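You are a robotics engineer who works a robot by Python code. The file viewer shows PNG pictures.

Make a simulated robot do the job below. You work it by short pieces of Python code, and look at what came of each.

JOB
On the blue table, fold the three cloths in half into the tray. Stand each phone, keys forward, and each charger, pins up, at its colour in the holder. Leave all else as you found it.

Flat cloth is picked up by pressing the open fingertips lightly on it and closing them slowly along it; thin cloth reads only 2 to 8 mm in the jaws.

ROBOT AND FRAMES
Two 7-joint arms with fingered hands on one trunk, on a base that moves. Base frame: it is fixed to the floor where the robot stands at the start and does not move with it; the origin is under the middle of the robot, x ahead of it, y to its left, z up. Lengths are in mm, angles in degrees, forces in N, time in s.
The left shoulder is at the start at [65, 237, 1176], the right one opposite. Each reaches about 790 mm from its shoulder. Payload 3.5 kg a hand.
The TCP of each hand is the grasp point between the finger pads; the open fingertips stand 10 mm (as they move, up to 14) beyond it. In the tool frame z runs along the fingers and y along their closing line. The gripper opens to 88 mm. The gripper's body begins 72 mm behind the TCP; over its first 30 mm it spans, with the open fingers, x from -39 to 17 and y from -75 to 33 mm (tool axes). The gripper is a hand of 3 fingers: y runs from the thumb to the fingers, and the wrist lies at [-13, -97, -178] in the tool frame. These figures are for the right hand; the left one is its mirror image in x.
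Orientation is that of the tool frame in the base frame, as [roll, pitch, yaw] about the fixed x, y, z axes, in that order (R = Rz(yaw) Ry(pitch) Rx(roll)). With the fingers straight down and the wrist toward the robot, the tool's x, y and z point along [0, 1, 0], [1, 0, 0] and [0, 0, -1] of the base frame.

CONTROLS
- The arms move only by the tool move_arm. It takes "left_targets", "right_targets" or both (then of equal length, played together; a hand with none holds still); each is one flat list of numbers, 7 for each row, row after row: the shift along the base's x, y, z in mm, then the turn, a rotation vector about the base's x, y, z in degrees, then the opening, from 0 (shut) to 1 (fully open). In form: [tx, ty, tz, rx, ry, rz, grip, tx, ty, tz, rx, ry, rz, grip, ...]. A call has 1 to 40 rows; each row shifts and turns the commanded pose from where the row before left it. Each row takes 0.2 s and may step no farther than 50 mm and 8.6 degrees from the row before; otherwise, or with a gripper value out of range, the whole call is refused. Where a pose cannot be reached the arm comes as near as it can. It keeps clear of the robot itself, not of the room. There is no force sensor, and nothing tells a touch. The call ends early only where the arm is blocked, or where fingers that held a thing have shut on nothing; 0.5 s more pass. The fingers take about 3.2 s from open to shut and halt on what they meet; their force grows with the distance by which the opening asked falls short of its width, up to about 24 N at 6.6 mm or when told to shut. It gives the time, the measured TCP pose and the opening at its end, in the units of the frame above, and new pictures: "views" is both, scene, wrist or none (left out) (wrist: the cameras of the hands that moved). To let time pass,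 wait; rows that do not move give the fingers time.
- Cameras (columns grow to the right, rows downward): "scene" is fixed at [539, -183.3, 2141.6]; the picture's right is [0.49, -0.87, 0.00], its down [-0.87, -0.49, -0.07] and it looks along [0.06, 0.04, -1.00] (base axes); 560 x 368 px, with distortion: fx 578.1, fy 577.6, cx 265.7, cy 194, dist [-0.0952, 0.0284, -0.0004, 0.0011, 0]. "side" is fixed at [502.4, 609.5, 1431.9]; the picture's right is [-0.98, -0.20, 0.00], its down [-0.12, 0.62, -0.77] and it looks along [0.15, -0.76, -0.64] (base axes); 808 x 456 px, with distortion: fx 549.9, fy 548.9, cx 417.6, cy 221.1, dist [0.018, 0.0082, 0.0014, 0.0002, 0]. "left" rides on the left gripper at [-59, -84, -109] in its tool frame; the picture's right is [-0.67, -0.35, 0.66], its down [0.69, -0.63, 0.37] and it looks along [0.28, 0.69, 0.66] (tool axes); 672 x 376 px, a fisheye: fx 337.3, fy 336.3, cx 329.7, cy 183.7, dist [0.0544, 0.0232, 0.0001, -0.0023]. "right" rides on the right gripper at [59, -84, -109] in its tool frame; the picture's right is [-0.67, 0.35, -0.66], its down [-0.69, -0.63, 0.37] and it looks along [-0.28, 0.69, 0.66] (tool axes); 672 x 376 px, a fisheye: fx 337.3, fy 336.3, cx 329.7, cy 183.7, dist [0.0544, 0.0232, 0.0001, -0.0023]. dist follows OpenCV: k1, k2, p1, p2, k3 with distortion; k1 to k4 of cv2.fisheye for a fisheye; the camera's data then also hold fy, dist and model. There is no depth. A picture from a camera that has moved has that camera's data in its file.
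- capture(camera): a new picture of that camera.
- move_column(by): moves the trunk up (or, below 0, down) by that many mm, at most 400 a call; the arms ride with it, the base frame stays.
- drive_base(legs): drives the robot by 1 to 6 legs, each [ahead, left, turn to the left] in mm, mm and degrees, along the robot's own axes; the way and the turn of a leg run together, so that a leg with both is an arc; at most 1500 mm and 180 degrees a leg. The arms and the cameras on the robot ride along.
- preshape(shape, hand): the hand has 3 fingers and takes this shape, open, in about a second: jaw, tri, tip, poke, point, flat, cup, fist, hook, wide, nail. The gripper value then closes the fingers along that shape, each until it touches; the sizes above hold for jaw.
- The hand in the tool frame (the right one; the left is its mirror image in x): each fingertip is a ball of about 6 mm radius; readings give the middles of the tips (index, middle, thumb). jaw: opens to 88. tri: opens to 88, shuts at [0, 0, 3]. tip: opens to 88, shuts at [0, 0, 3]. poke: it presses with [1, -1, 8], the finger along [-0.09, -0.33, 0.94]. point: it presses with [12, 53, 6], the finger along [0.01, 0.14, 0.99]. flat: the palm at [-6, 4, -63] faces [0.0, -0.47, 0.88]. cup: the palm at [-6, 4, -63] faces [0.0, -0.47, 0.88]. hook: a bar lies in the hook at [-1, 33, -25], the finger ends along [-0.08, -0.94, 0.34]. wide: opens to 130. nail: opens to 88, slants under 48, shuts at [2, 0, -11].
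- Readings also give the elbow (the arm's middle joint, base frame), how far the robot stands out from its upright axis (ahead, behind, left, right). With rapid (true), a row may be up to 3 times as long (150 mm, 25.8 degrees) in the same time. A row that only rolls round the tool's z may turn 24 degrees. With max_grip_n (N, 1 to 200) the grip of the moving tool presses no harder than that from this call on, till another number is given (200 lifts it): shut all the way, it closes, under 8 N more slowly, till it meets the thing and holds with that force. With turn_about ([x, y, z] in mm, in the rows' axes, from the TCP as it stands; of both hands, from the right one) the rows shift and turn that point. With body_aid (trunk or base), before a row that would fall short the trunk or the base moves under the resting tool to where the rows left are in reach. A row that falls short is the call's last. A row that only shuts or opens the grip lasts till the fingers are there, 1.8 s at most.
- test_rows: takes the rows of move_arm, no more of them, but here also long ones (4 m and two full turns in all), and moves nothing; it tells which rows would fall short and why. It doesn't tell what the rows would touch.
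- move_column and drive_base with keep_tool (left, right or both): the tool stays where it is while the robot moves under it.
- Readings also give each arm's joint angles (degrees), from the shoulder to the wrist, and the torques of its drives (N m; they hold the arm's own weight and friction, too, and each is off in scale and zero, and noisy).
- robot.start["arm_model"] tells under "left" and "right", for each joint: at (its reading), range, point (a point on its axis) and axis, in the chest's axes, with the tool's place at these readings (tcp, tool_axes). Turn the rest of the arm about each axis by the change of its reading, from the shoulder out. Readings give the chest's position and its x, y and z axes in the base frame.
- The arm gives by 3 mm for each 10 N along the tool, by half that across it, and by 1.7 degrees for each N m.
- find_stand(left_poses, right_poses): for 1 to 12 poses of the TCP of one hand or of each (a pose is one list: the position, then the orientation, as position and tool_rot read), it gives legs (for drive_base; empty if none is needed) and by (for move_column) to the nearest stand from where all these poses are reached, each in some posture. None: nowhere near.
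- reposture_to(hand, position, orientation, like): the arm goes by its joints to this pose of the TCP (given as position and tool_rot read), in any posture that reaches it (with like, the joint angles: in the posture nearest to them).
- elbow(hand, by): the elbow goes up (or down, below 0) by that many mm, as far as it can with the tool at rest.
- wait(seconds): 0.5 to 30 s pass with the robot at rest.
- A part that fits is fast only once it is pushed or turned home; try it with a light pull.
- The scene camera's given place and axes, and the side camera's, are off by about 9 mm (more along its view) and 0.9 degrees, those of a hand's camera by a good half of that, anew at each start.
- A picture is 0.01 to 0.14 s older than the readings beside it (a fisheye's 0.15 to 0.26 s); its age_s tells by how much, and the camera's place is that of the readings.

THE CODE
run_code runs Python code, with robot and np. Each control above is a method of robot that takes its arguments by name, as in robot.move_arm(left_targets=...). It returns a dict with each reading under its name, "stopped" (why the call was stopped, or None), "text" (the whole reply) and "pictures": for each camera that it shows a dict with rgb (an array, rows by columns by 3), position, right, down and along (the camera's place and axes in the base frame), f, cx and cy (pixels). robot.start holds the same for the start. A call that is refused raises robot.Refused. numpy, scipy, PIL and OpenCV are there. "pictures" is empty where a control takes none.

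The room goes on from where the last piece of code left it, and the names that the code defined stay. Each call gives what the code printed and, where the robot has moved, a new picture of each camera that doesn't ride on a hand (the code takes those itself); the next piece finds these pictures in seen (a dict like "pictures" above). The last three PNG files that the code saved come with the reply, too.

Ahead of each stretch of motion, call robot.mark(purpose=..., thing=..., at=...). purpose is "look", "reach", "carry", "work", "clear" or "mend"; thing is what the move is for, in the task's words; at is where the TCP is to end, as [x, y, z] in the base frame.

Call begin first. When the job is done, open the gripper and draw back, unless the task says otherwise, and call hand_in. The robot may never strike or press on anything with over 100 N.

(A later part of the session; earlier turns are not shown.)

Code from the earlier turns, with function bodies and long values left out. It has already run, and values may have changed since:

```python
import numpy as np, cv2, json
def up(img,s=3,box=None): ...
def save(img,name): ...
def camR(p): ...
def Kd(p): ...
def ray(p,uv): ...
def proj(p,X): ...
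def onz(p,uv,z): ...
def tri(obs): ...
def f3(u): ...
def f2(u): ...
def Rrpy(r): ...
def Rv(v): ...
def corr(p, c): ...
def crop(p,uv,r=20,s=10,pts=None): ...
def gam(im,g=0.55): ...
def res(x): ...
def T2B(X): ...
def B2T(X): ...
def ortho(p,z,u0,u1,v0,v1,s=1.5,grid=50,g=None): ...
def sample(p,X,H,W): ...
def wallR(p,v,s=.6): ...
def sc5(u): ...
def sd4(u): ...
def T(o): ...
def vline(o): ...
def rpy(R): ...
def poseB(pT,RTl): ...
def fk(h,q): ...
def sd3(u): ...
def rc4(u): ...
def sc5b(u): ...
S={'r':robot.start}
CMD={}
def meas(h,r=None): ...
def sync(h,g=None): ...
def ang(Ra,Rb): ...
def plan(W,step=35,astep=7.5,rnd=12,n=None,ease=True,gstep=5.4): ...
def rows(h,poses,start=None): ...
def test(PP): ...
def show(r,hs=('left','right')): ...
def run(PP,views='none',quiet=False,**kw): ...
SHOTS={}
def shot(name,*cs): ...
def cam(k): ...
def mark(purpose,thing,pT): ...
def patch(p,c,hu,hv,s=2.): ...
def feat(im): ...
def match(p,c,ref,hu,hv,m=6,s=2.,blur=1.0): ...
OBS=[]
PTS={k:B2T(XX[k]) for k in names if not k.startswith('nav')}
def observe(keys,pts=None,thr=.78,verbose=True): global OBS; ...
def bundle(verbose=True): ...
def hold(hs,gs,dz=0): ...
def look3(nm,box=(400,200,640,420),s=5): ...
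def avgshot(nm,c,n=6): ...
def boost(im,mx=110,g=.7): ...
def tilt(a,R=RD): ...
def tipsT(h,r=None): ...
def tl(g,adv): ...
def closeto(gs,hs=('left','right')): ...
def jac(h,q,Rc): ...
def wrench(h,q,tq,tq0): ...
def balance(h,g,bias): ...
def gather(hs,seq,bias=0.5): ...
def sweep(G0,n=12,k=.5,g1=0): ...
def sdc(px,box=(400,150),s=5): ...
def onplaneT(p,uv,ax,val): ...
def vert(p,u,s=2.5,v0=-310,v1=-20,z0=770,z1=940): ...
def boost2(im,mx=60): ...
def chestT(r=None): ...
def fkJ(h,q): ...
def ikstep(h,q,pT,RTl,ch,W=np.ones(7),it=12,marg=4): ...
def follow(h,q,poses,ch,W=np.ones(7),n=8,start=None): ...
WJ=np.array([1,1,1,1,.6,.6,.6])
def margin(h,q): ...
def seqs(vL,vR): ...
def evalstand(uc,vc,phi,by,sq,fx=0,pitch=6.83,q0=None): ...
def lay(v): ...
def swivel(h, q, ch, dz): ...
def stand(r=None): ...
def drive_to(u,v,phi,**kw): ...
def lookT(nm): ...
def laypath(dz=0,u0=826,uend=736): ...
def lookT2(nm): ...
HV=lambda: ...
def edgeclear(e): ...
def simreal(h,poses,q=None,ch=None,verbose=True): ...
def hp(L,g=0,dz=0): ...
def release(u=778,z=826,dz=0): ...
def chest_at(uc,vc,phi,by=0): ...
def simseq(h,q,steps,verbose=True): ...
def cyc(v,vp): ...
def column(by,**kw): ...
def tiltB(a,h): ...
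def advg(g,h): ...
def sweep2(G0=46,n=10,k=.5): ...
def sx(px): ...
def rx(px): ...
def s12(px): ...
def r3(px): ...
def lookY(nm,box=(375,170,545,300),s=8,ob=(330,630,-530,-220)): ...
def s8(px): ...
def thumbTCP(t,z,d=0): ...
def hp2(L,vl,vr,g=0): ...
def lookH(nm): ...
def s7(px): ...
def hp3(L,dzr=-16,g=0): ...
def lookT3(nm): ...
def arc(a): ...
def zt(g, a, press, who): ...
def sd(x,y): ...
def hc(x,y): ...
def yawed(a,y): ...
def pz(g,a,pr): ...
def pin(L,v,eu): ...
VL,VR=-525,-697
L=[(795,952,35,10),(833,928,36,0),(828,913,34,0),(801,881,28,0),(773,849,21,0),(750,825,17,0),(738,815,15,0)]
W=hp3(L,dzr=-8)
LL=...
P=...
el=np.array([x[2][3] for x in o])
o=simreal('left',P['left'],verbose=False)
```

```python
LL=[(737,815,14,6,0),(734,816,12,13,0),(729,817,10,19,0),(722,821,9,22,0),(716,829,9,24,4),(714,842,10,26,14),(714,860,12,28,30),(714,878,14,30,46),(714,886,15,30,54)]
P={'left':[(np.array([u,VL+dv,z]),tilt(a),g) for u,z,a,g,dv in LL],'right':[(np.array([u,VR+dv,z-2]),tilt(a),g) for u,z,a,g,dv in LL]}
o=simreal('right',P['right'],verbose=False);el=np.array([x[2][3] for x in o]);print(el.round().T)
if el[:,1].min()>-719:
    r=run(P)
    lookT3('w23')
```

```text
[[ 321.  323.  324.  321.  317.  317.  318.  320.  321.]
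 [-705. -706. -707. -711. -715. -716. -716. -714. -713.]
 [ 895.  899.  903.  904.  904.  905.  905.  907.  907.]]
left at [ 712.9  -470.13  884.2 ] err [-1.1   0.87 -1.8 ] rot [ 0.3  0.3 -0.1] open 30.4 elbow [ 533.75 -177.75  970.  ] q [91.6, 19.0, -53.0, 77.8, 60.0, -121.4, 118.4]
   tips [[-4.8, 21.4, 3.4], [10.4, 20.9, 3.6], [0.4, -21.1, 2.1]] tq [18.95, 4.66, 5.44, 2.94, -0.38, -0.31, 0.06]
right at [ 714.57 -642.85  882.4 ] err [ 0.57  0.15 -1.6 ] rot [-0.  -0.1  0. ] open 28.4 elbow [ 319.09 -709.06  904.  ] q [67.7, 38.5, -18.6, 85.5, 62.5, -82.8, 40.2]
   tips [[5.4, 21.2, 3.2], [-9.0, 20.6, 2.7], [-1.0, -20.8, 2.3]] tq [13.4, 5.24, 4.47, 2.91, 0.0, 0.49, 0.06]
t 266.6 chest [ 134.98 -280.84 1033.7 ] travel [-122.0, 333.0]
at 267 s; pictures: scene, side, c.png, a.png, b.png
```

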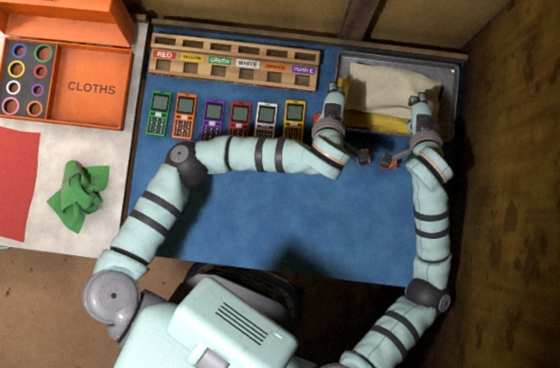

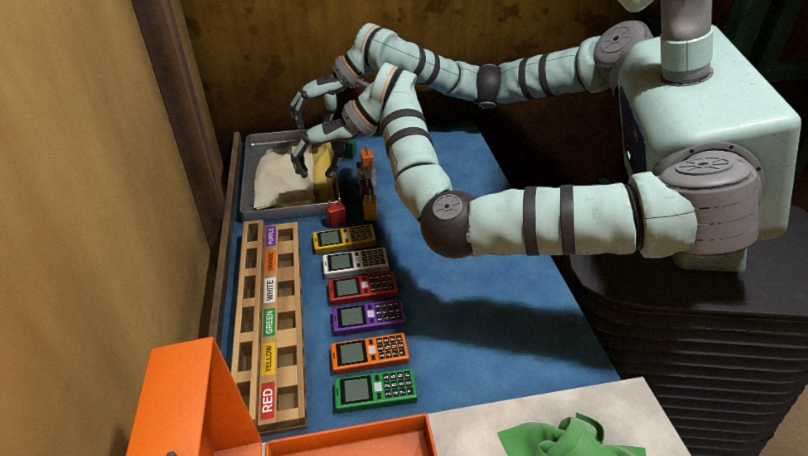

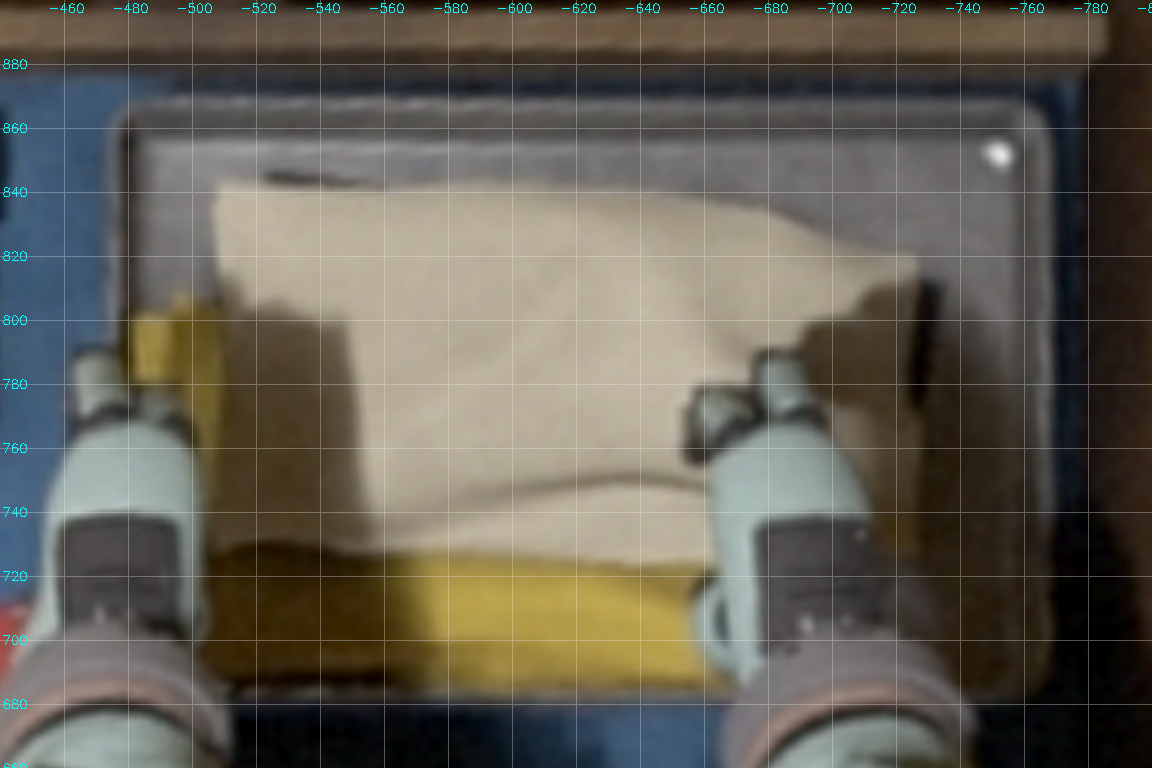

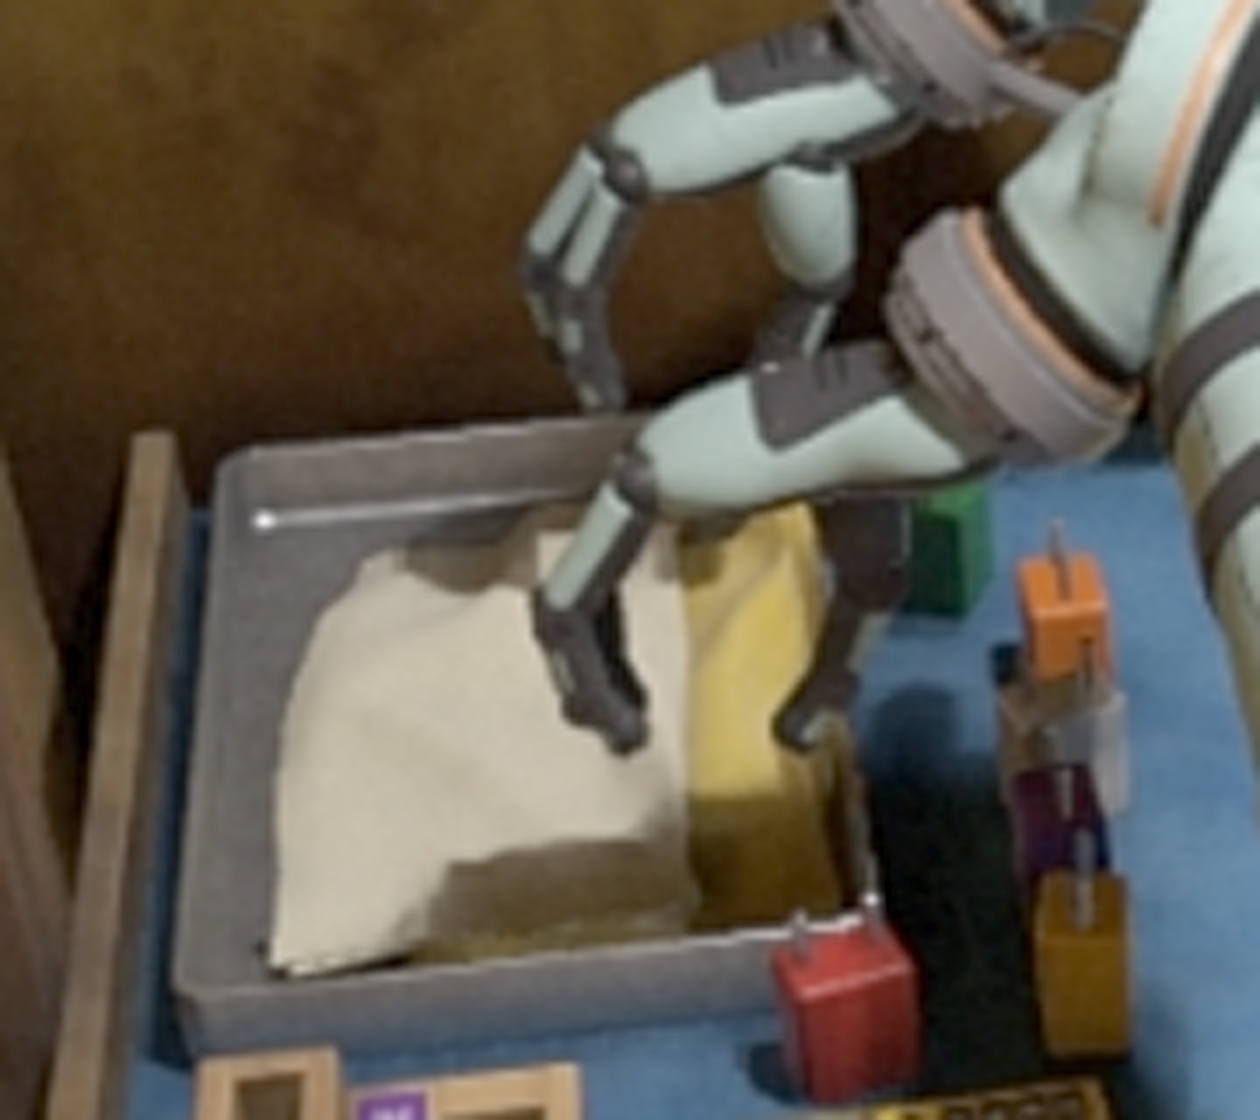

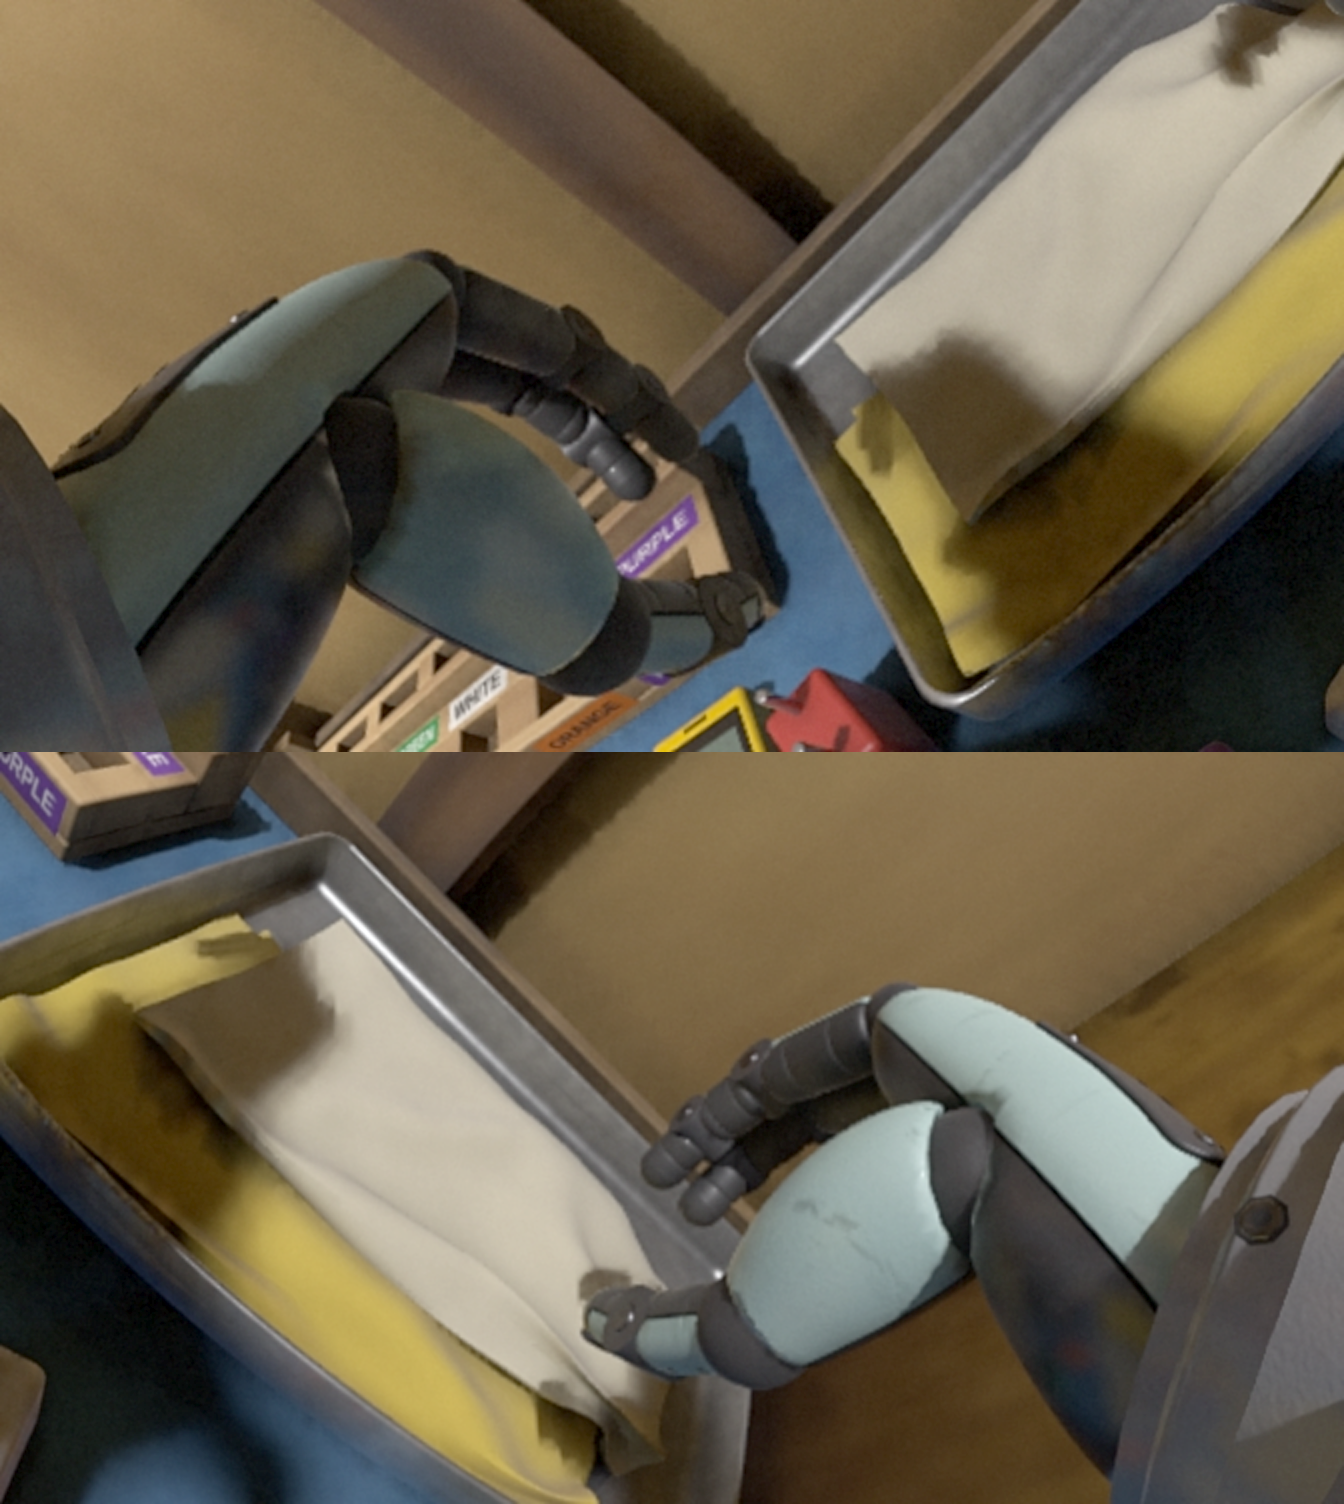

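```python
import time;t0=time.time()
avgshot('p0','scene',6);avgshot('p0','side',6)
keys=[k for k in SHOTS if k.endswith('left') or k.endswith('right')]
observe(keys+['p0_scene','p0_side'],thr=.85,verbose=False)
from collections import Counter
c=Counter(o[0] for o in OBS);print(dict(c));print(time.time()-t0)
```

```text
{'s0_scene': 31, 's0_side': 30, 's0_left': 19, 's0_right': 6, 's1_right': 8, 's1_left': 4, 's2_left': 2, 's2_right': 3, 's3_left': 2, 's3_right': 4, 's4_left': 2, 's4_right': 3, 's5_left': 3, 's6_left': 4, 's6_right': 4, 's7_left': 2, 's7_right': 4, 's8_left': 4, 's8_right': 4, 's9_left': 4, 's9_right': 4, 's10_left': 3, 's10_right': 4, 's11_left': 3, 's12_left': 3, 's12_right': 4, 's13_left': 3, 's13_right': 4, 's14_left': 3, 's14_right': 4, 's15_left': 3, 's15_right': 4, 's16_left': 8, 's16_right': 8, 's17_left': 2, 's18_left': 1, 's24_left': 1, 's25_left': 4, 'y0_left': 4, 'y1_left': 3, 'y2_left': 3, 'y3_left': 3, 'y4_left': 3, 'y5_left': 4, 'y6_left': 1, 'y7_left': 1, 'y8_left': 2, 'y9_left': 2, 'y10_left': 2, 'y11_left': 5, 'y11_right': 1, 'y12_left': 5, 'y12_right': 3, 'y13_left': 3, 'y14_left': 3, 'y15_left': 3, 'y16_left': 6, 'y16_right': 2, 'y18_left': 1, 'y19_left': 1, 'y20_left': 1, 'w1_right': 1, 'w2_left': 1, 'w3_left': 1, 'w4_left': 1, 'w5_left': 1, 'w6_left': 1, 'w8_left': 2, 'w9_left': 1, 'w9b_left': 1, 'w10_left': 2, 'w11_left': 1, 'w12_left': 1, 'w13_left': 1, 'w14_left': 1, 'w15_left': 3, 'w15_right': 1, 'w17_left': 1, 'w20_left': 1, 'w22_left': 1, 'p0_scene': 11, 'p0_side': 14}
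6.734413385391235
at 267 s; pictures: none, as the robot has not moved
```

```python
use='s0 s1 s2 s6 s16 s17 s18 s24 s25 y0 y5 y11 y12 y16 y18 y20 w8 w14 w15 w20 w22 p0'.split()
OBSall=list(OBS);OBS=[o for o in OBS if o[0].split('_')[0] in use]
t0=time.time();bundle();print(time.time()-t0)
print({k:np.round(v,1).tolist() for k,v in PTS.items() if '_' in k})
ims=[gam(ortho(cam(k),821,800,870,-450,-10,3,20),.8) for k in ('p0_scene','p0_side','s0_left','s16_left','y16_left')]
save(np.vstack(ims),'a.png')
ims=[gam(ortho(cam(k),809,745,830,-450,-10,3,20),.8) for k in ('p0_scene','p0_side','s0_left','s16_left','y16_left')]
save(np.vstack(ims),'b.png')
```

```text
cost 55.3 {'cloth': np.float64(780.69), 'ph': np.float64(794.34), 'lab': np.float64(807.56)} sd [1.   0.81 0.91]
scene [-5.56, 0.67, 6.39, -0.58, -0.75, -0.32] [6.71, 4.67, 2.05, 0.2, 0.28, 0.11]
side [-0.35, 1.53, 2.58, 0.54, -0.09, -0.42] [1.7, 1.54, 1.31, 0.1, 0.12, 0.13]
left [-2.98, -3.97, 6.86, 0.22, 0.41, 0.16] [0.68, 0.7, 0.88, 0.11, 0.1, 0.06]
right [-0.29, 1.37, -2.2, -0.11, -0.62, -0.06] [0.79, 0.86, 1.05, 0.14, 0.14, 0.09]
{'p0_scene': 0.08, 'p0_side': 0.05, 's0_left': 0.3, 's0_right': 0.33, 's0_scene': 0.32, 's0_side': 0.24, 's16_left': 0.05, 's16_right': 0.06, 's17_left': 0.08, 's18_left': 0.03, 's1_left': 0.08, 's1_right': 0.63, 's24_left': 0.06, 's25_left': 0.22, 's2_left': 0.05, 's2_right': 0.06, 's6_left': 0.02, 's6_right': 0.04, 'w14_left': 0.15, 'w15_left': 0.07, 'w15_right': 0.02, 'w20_left': 0.15, 'w22_left': 0.02, 'w8_left': 0.2, 'y0_left': 0.19, 'y11_left': 0.11, 'y11_right': 0.02, 'y12_left': 0.11, 'y12_right': 0.07, 'y16_left': 0.08, 'y16_right': 0.05, 'y18_left': 0.05, 'y20_left': 0.07, 'y5_left': 0.14}
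s0_left [-0.13, -0.09, -0.26, -0.01, 0.0, -0.15]
s0_right [-0.0, -0.2, 0.11, 0.01, 0.02, 0.02]
s16_left [0.0, -0.34, 0.11, 0.04, -0.01, -0.02]
s16_right [0.2, -0.07, -0.24, 0.02, 0.02, 0.01]
s17_left [-0.08, -0.26, 0.12, 0.05, -0.01, 0.0]
s18_left [-0.07, -0.05, 0.01, 0.01, -0.01, 0.01]
s1_left [-0.08, 0.3, 0.23, -0.05, -0.01, -0.01]
s1_right [-0.37, 0.15, 0.21, -0.01, -0.1, -0.03]
s24_left [-0.23, -0.01, -0.09, -0.01, -0.04, 0.02]
s25_left [-0.12, 0.56, 0.09, -0.02, -0.01, 0.02]
s2_left [-0.31, -0.05, -0.07, 0.01, -0.04, -0.01]
s2_right [0.24, -0.08, -0.1, 0.01, 0.02, 0.01]
s6_left [-0.14, -0.05, -0.06, 0.01, -0.02, -0.01]
s6_right [0.0, 0.08, 0.0, -0.01, -0.0, 0.01]
w14_left [0.17, 0.78, 0.06, -0.14, 0.03, -0.0]
w15_left [0.07, 0.2, 0.03, -0.06, 0.01, -0.0]
w15_right [-0.04, -0.03, -0.03, 0.01, -0.01, -0.0]
w20_left [0.41, 0.51, 0.07, -0.09, 0.07, 0.0]
w22_left [0.02, 0.08, -0.03, -0.01, 0.0, -0.01]
w8_left [-0.49, 0.03, -0.18, -0.01, -0.12, -0.05]
y0_left [-0.11, 0.56, 0.08, -0.02, -0.01, 0.01]
y11_left [0.48, -0.24, -0.11, 0.06, 0.07, 0.03]
y11_right [0.07, -0.03, -0.01, 0.01, 0.01, 0.01]
y12_left [0.36, -0.69, -0.03, 0.18, 0.06, 0.01]
y12_right [0.03, 0.05, 0.01, -0.01, 0.01, -0.01]
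y16_left [0.39, -0.32, 0.06, 0.08, 0.11, 0.06]
y16_right [-0.17, 0.17, 0.02, -0.03, -0.03, -0.02]
y18_left [-0.22, -0.11, -0.04, 0.01, -0.03, 0.02]
y20_left [-0.2, -0.2, -0.01, 0.03, -0.03, 0.03]
y5_left [0.46, -0.23, 0.03, 0.0, 0.03, -0.02]
14.960470199584961
{'scr_green': [686.6, -68.9, 794.2], 'key_green': [642.4, -68.7, 794.3], 'scr_orange': [686.8, -131.0, 794.3], 'key_orange': [642.6, -130.8, 794.3], 'scr_purple': [679.9, -198.6, 794.4], 'key_purple': [635.6, -198.4, 794.4], 'scr_red': [681.4, -261.9, 794.3], 'key_red': [637.0, -261.8, 794.3], 'scr_white': [684.9, -322.8, 794.4], 'key_white': [640.8, -322.9, 794.5], 'scr_yellow': [699.6, -390.6, 794.4], 'key_yellow': [655.2, -390.2, 794.3], 'lab_red': [807.2, -63.3, 807.5], 'lab_yellow': [807.3, -129.6, 807.6], 'lab_green': [807.4, -195.9, 807.6], 'lab_white': [807.5, -262.4, 807.4], 'lab_orange': [807.3, -328.2, 807.5], 'lab_purple': [807.6, -394.6, 807.7]}
at 267 s; pictures: a.png, b.png
```

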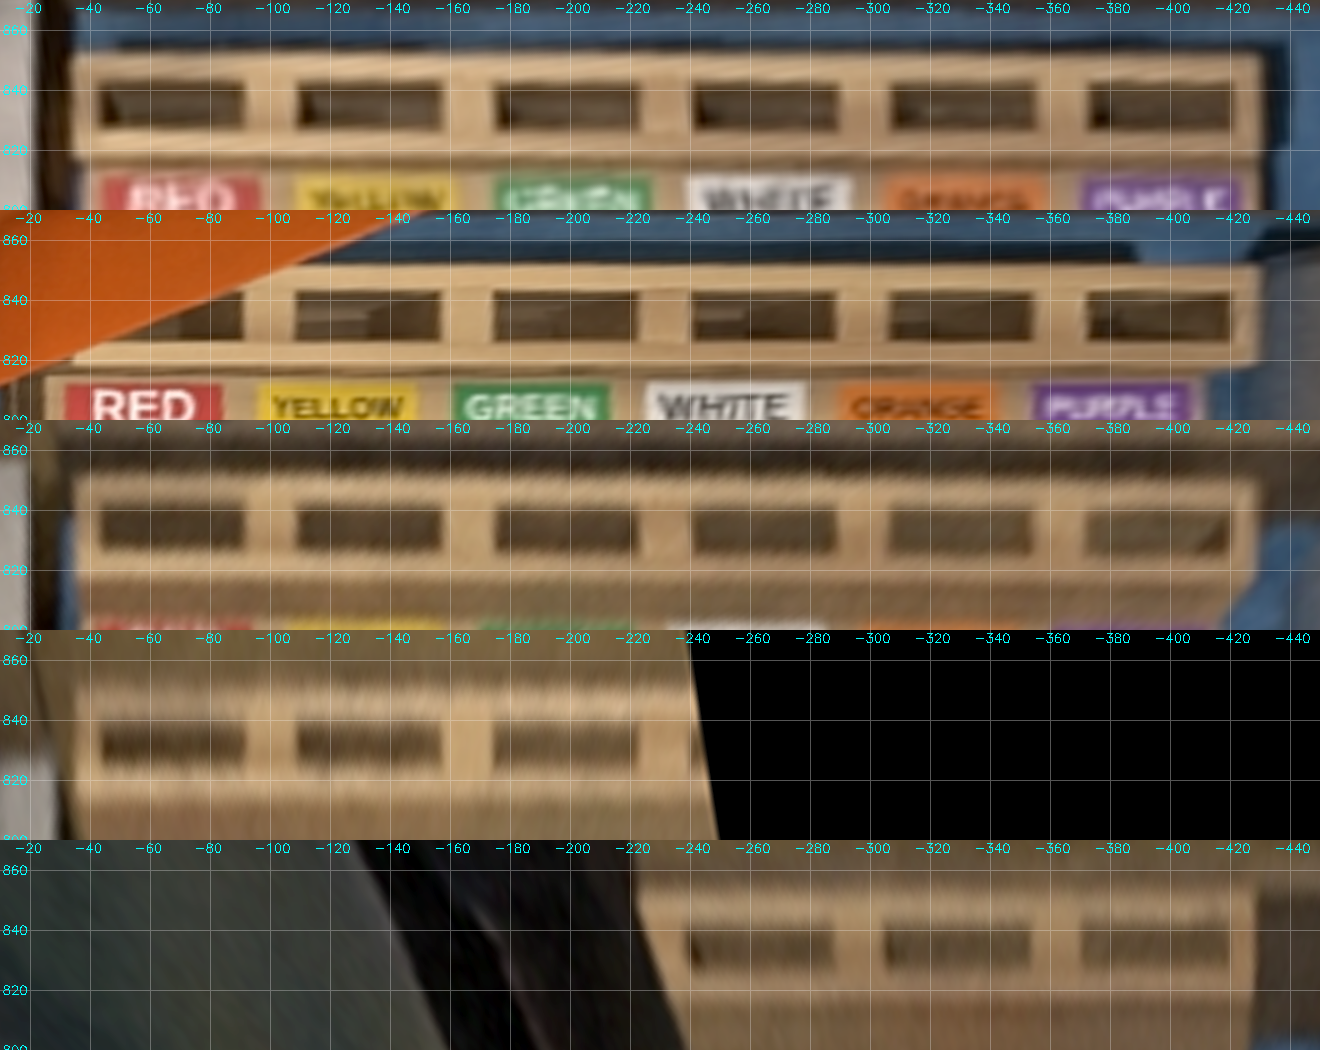

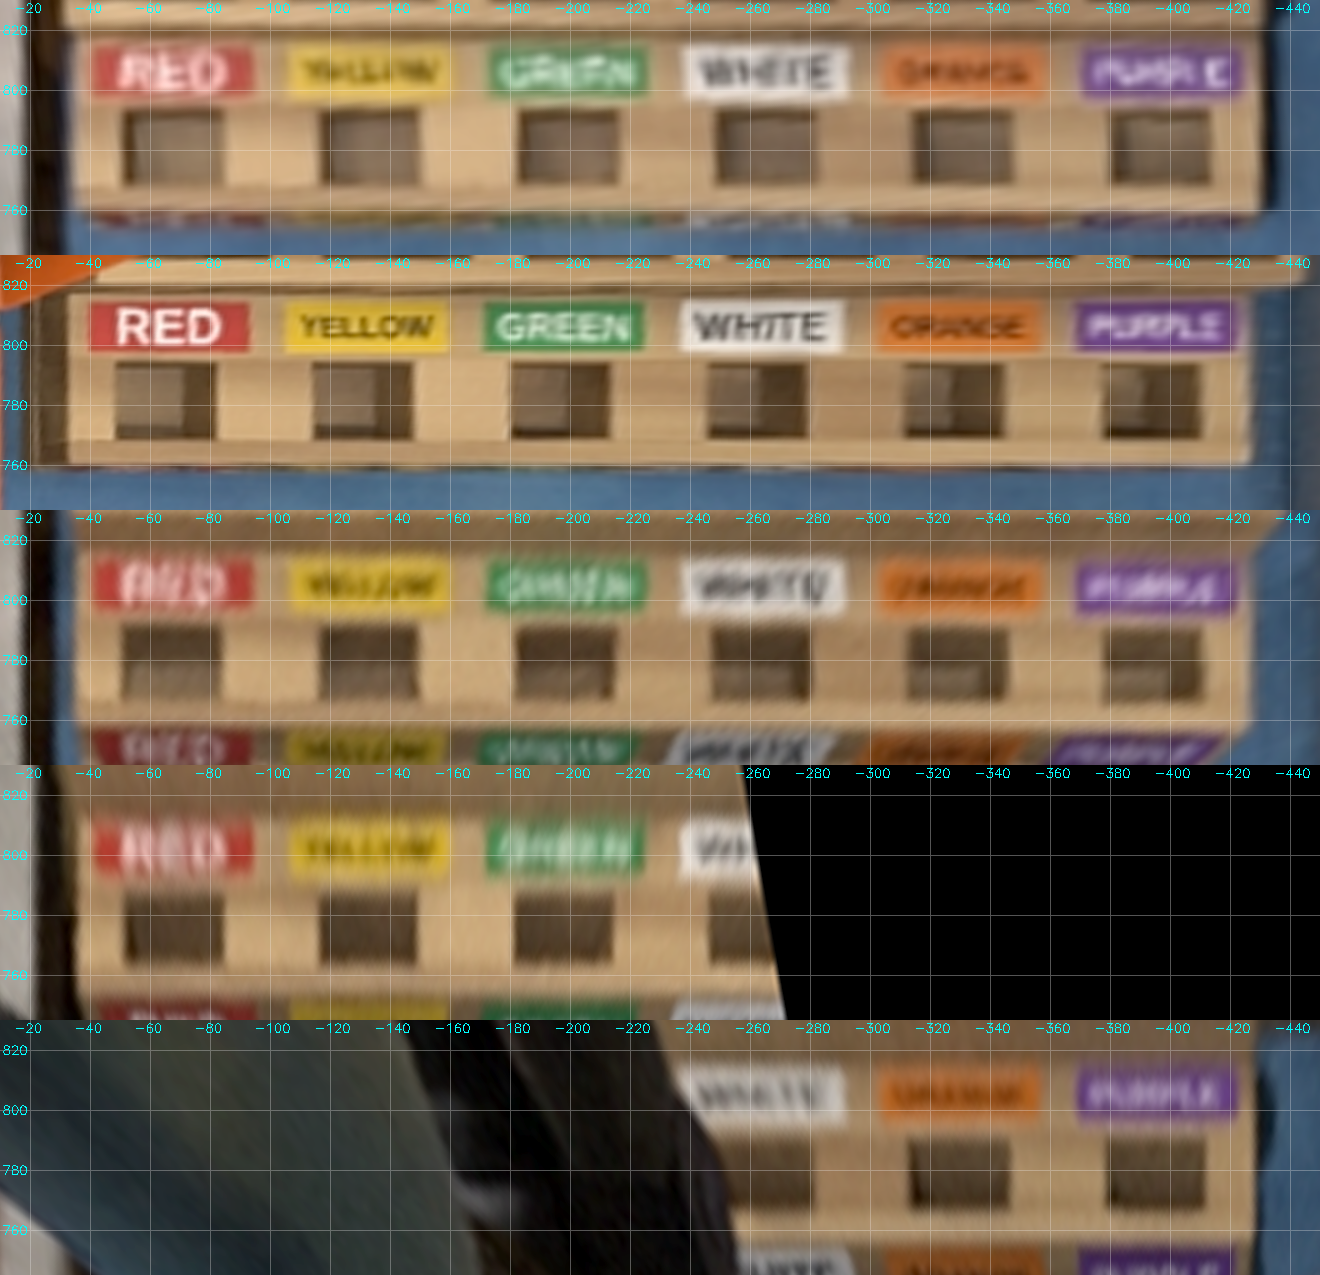

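```python
ims=[gam(ortho(cam(k),794.4,590,740,-430,-30,3.3,0),.8) for k in ('p0_scene','p0_side')]
save(np.vstack(ims),'a.png')
save(gam(up(SHOTS['p0_side']['rgb'],6,(225,215,435,425)),.8),'b.png')
save(gam(np.vstack([up(SHOTS['w20_left']['rgb'],6,(250,10,470,200))]),.8),'c.png')
```

```text
at 267 s; pictures: a.png, b.png, c.png
```

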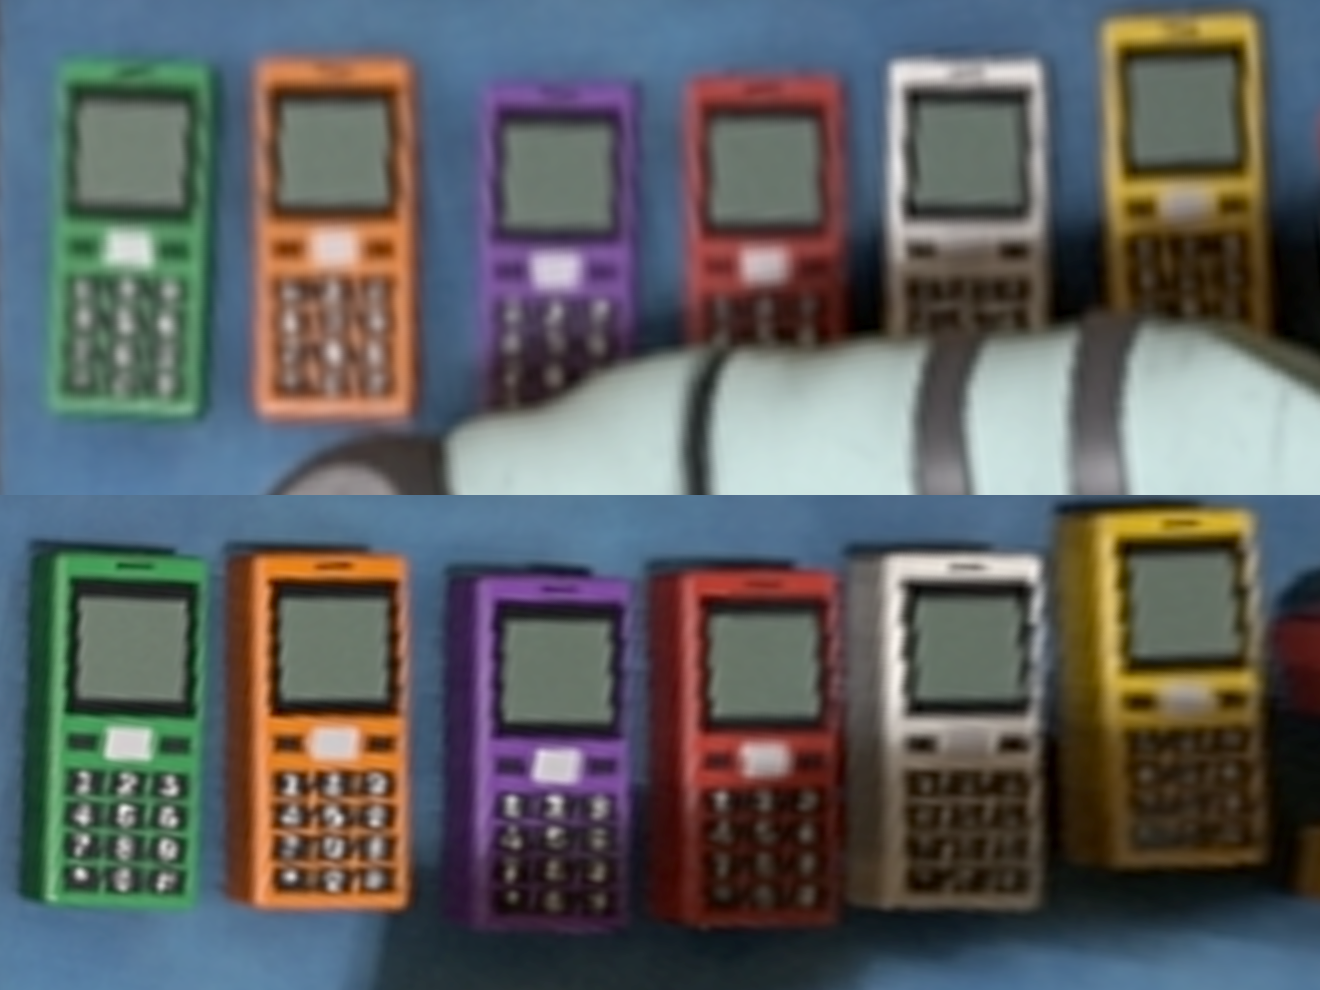

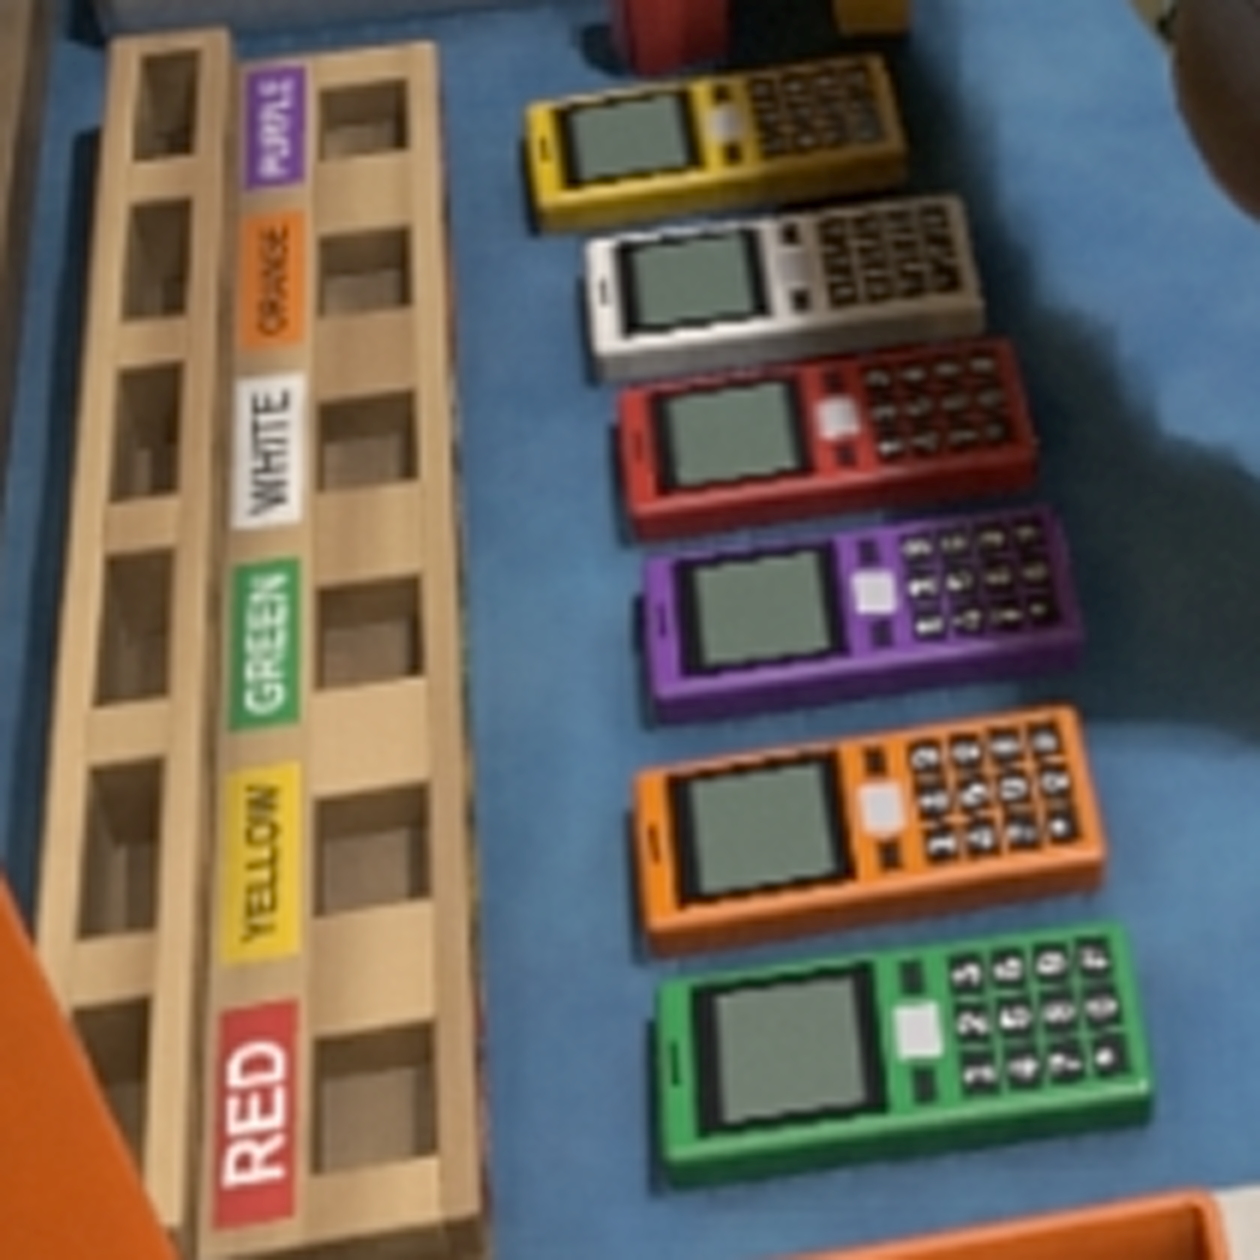

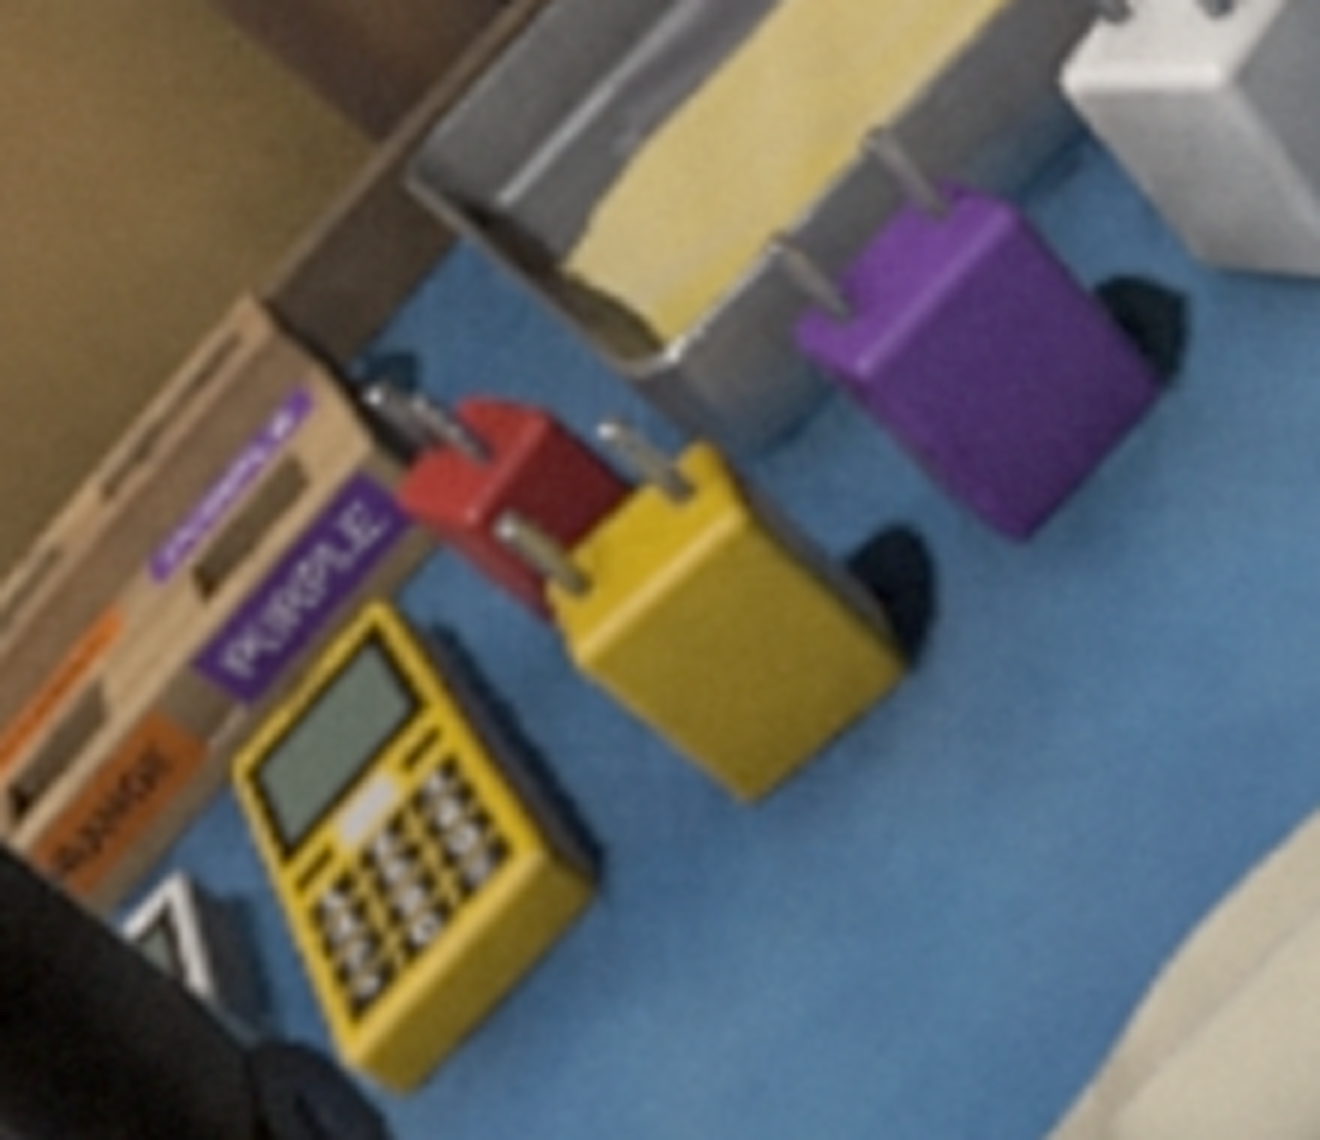

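```python
print(S['r']['text'])
PH={'green':(663,-68.8),'orange':(663.3,-130.9),'purple':(656.3,-198.5),'red':(657.8,-261.8),'white':(661.5,-322.8),'yellow':(676,-390.4)}
SL={c:(835,-67.4-65.8*i) for i,c in enumerate('red yellow green white orange purple'.split())}
def Rpk(al,s=-1,yaw=0):
    z=np.array([np.sin(np.radians(al)),0,-np.cos(np.radians(al))]);y=np.array([0,s,0.]);return Rv([0,0,yaw])@np.c_[np.cross(y,z),y,z]
def Rpl(al,s=-1): return Rv([0,-90,0])@Rpk(al,s)
def cyc(c,al,s,gp=25):
    u,v=PH[c];us,vs=SL[c]
    return [((u+gp,v,850),Rpk(al,s)),((u+gp,v,791),Rpk(al,s)),((u+gp,v,850),Rpk(al,s)),((us-40,vs,925),Rpl(al,s)),((us,vs,912),Rpl(al,s)),((us,vs,868),Rpl(al,s)),((us-60,vs,890),Rpl(al,s))]
def evalopt(h,s,al,stn,order,q0=None,verbose=False):
    q=np.array(S['r'][h+'_joint angles']) if q0 is None else q0
    ch=chest_at(*stn);poses=sum([cyc(c,al,s) for c in order],[])
    o=follow(h,q,poses,ch,WJ)
    if verbose:
        for P_,(q,e,Pp) in zip(poses,o): print('  ',h[0],np.round(P_[0]),'e',round(e),'d',round(np.linalg.norm(Pp[5]-Pp[1])),'m',round(margin(h,q)),'el',Pp[3].round(),'q',q.round())
    return max(x[1] for x in o),max(np.linalg.norm(x[2][5]-x[2][1]) for x in o),min(margin(h,x[0]) for x in o),min(x[2][3][2] for x in o)
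order=list(PH)
for al in (-15,0):
  for stn in [(73.6,-265.3,-16.9,-128),(73.6,-265.3,-16.9,-200),(73.6,-265.3,-16.9,-250),(100,-265.3,-30,-128),(100,-200,-30,-128),(100,-200,-45,-128),(100,-200,-30,-200)]:
    print(al,stn,np.round(evalopt('left',-1,al,stn,order)))
```

```text
clock: 266.6
left_position: [839.1, -158.6, 884.2]
left_tool_rot: [165.3, -0.3, 112.6]
left_opening: 30.4
left_shape: jaw
left_fingertips: [[-4.8, 21.4, 3.4], [10.4, 20.9, 3.6], [0.4, -21.1, 2.1]]
left_joint angles: [91.6, 19.0, -53.0, 77.8, 60.0, -121.4, 118.4]
left_joint torques: [18.95, 4.66, 5.44, 2.94, -0.38, -0.31, 0.06]
left_elbow: [561.0, 42.0, 970.0]
right_position: [907.3, -317.3, 882.4]
right_tool_rot: [164.9, 0.0, 112.7]
right_opening: 28.4
right_shape: jaw
right_fingertips: [[5.4, 21.2, 3.2], [-9.0, 20.6, 2.7], [-1.0, -20.8, 2.3]]
right_joint angles: [67.7, 38.5, -18.6, 85.5, 62.5, -82.8, 40.2]
right_joint torques: [13.4, 5.24, 4.47, 2.91, 0.0, 0.49, 0.06]
right_elbow: [568.0, -531.0, 904.0]
left joints allow a turn about the tool's z of: [130.0, -50.0]
right joints allow a turn about the tool's z of: [60.0, -80.0]
trunk travel left (down, up): [-122.0, 333.0]
robot x, y, heading: [170.3, -216.3, 5.8]
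stands out: [770.0, 260.0, 300.0, 440.0]
chest position: [232.9, -207.0, 1033.7]
chest axes: [[0.9512, 0.0968, -0.2931], [-0.1009, 0.9949, 0.0009], [0.2917, 0.0287, 0.9561]]
-15 (73.6, -265.3, -16.9, -128) [  0. 551.  10. 763.]
-15 (73.6, -265.3, -16.9, -200) [ 23. 519.   4. 702.]
-15 (73.6, -265.3, -16.9, -250) [ 47. 507.   4. 676.]
-15 (100, -265.3, -30, -128) [  0. 478.   5. 738.]
-15 (100, -200, -30, -128) [  0. 501.   4. 746.]
-15 (100, -200, -45, -128) [  0. 453.   5. 732.]
-15 (100, -200, -30, -200) [ 23. 469.   4. 685.]
0 (73.6, -265.3, -16.9, -128) [  0. 509.   6. 746.]
0 (73.6, -265.3, -16.9, -200) [ 21. 503.   5. 679.]
0 (73.6, -265.3, -16.9, -250) [  4. 468.   4. 647.]
0 (100, -265.3, -30, -128) [ 26. 431.   4. 727.]
0 (100, -200, -30, -128) [ 26. 463.   4. 746.]
0 (100, -200, -45, -128) [  0. 406.   4. 723.]
0 (100, -200, -30, -200) [  0. 434.   5. 661.]
at 267 s; pictures: none, as the robot has not moved
```

```python
print(evalopt('left',-1,-15,(73.6,-265.3,-16.9,-128),['green','orange','yellow'],verbose=True))
print(evalopt('left',-1,-15,(73.6,-265.3,-16.9,-40),['green','orange','yellow'],verbose=True))
q=np.array(S['r']['left_joint angles']);p,R,J,Pp=fkJ('left',q);print((Pp-p)@R)
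```

```text
l [688. -69. 850.] e 0 d 502 m 12 el [479. 122. 968.] q [  55.   71.  -21.   75.  152. -117.  -15.]
   l [688. -69. 791.] e 0 d 507 m 20 el [473. 113. 931.] q [  50.   65.  -17.   73.  144. -115.  -20.]
   l [688. -69. 850.] e 0 d 502 m 12 el [479. 122. 968.] q [  55.   71.  -21.   75.  152. -117.  -14.]
   l [ 795. -199.  925.] e 0 d 379 m 33 el [432. -22. 787.] q [ 42.  24.  13. 111.  58. -72. -70.]
   l [ 835. -199.  912.] e 0 d 420 m 43 el [448. -28. 799.] q [ 46.  24.  13. 101.  59. -66. -78.]
   l [ 835. -199.  868.] e 0 d 429 m 45 el [428. -30. 783.] q [ 42.  22.  13.  98.  58. -59. -85.]
   l [ 775. -199.  890.] e 0 d 367 m 30 el [399. -23. 766.] q [ 36.  20.  13. 114.  56. -69. -74.]
   l [ 688. -131.  850.] e 0 d 493 m 20 el [497.  89. 945.] q [  59.   62.  -19.   78.  144. -117.   -6.]
   l [ 688. -131.  791.] e 0 d 499 m 28 el [488.  79. 907.] q [  53.   56.  -15.   76.  136. -116.  -11.]
   l [ 688. -131.  850.] e 0 d 493 m 20 el [497.  89. 944.] q [  59.   62.  -18.   78.  144. -118.   -6.]
   l [ 795. -331.  925.] e 0 d 409 m 41 el [469. -63. 815.] q [ 53.  23.  -9. 103.  36. -63. -51.]
   l [ 835. -331.  912.] e 0 d 447 m 48 el [484. -61. 831.] q [ 56.  25. -10.  93.  37. -54. -56.]
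   l [ 835. -331.  868.] e 0 d 455 m 47 el [469. -58. 815.] q [ 52.  24. -12.  90.  34. -47. -59.]
   l [ 775. -331.  890.] e 0 d 398 m 38 el [441. -61. 789.] q [ 47.  20. -10. 106.  32. -60. -53.]
   l [ 701. -390.  850.] e 0 d 546 m 23 el [ 509. -197.  915.] q [  81.    6.   19.   56.   91. -141.    8.]
   l [ 701. -390.  791.] e 0 d 552 m 27 el [ 499. -192.  892.] q [  76.    4.   19.   53.   82. -130.   -5.]
   l [ 701. -390.  850.] e 0 d 546 m 22 el [ 508. -200.  916.] q [  81.    5.   21.   56.   90. -142.    8.]
   l [ 795. -133.  925.] e 0 d 378 m 32 el [429. -85. 781.] q [ 47.  10.  36. 112.  69. -93. -85.]
   l [ 835. -133.  912.] e 0 d 418 m 34 el [446. -91. 794.] q [ 51.  11.  38. 101.  67. -88. -93.]
   l [ 835. -133.  868.] e 0 d 427 m 31 el [427. -97. 780.] q [  48.    8.   39.   98.   67.  -83. -101.]
   l [ 775. -133.  890.] e 0 d 365 m 29 el [396. -92. 761.] q [ 42.   6.  37. 115.  69. -91. -89.]
(np.float64(0.04132382885368196), np.float64(551.6817622350501), np.float64(12.249891796776382), np.float64(760.6745150397429))
   l [688. -69. 850.] e 0 d 548 m 22 el [ 465.   86. 1034.] q [  54.   58.  -32.   55.  142. -110.  -32.]
   l [688. -69. 791.] e 0 d 562 m 28 el [ 465.   64. 1007.] q [  53.   52.  -31.   46.  136. -108.  -41.]
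   l [688. -69. 850.] e 0 d 548 m 22 el [ 465.   85. 1033.] q [  54.   58.  -32.   55.  142. -111.  -32.]
   l [ 795. -199.  925.] e 0 d 441 m 49 el [388.  29. 893.] q [ 32.  30.  -3.  95.  54. -41. -79.]
   l [ 835. -199.  912.] e 0 d 481 m 57 el [416.  28. 916.] q [ 38.  34.  -8.  82.  60. -33. -87.]
   l [ 835. -199.  868.] e 0 d 497 m 57 el [412.  30. 913.] q [ 37.  34. -13.  76.  64. -24. -95.]
   l [ 775. -199.  890.] e 0 d 436 m 48 el [362.  29. 875.] q [ 27.  28.  -3.  96.  52. -38. -83.]
   l [ 688. -131.  850.] e 0 d 541 m 30 el [ 474.   56. 1017.] q [  56.   51.  -28.   58.  134. -109.  -25.]
   l [ 688. -131.  791.] e 0 d 556 m 36 el [470.  36. 992.] q [  53.   45.  -26.   50.  128. -106.  -34.]
   l [ 688. -131.  850.] e 0 d 541 m 30 el [ 473.   55. 1016.] q [  55.   51.  -27.   58.  134. -110.  -25.]
   l [ 795. -331.  925.] e 0 d 470 m 45 el [424. -45. 907.] q [ 44.  22. -18.  86.  28. -39. -57.]
   l [ 835. -331.  912.] e 0 d 508 m 48 el [449. -50. 933.] q [ 51.  25. -22.  72.  31. -29. -60.]
   l [ 835. -331.  868.] e 0 d 523 m 46 el [442. -55. 925.] q [ 49.  23. -24.  66.  28. -20. -63.]
   l [ 775. -331.  890.] e 0 d 466 m 41 el [397. -48. 884.] q [ 39.  18. -17.  87.  24. -36. -60.]
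   l [ 701. -390.  850.] e 6 d 589 m 17 el [ 490. -176. 1057.] q [  81.   10.    8.   19.   78. -101.  -32.]
   l [ 701. -390.  791.] e 16 d 589 m 17 el [ 480. -178. 1028.] q [ 76.   6.  22.  19.  61. -95. -40.]
   l [ 701. -390.  850.] e 6 d 589 m 17 el [ 486. -188. 1060.] q [  84.    4.   45.   19.   43. -105.  -35.]
   l [ 795. -133.  925.] e 0 d 438 m 27 el [369. -89. 867.] q [  38.    4.   36.   96.   66.  -76. -108.]
   l [ 835. -133.  912.] e 0 d 479 m 30 el [397. -88. 885.] q [  43.    7.   38.   83.   66.  -71. -116.]
   l [ 835. -133.  868.] e 0 d 495 m 29 el [388. -88. 879.] q [  41.    6.   39.   77.   69.  -66. -125.]
   l [ 775. -133.  890.] e 0 d 433 m 24 el [342. -92. 852.] q [  33.    1.   36.   97.   68.  -73. -113.]
(np.float64(16.206798554792826), np.float64(588.5194076446128), np.float64(16.588143242479756), np.float64(852.2655633428191))
[[ 343.19 -441.49 -255.89]
 [ 394.84 -398.24 -257.53]
 [ 371.39 -322.74 -213.9 ]
 [ 289.76 -148.91 -122.38]
 [ 199.94 -115.84 -129.35]
 [  12.72  -96.89 -177.77]
 [  12.67  -63.74 -133.86]]
at 267 s; pictures: none, as the robot has not moved
```

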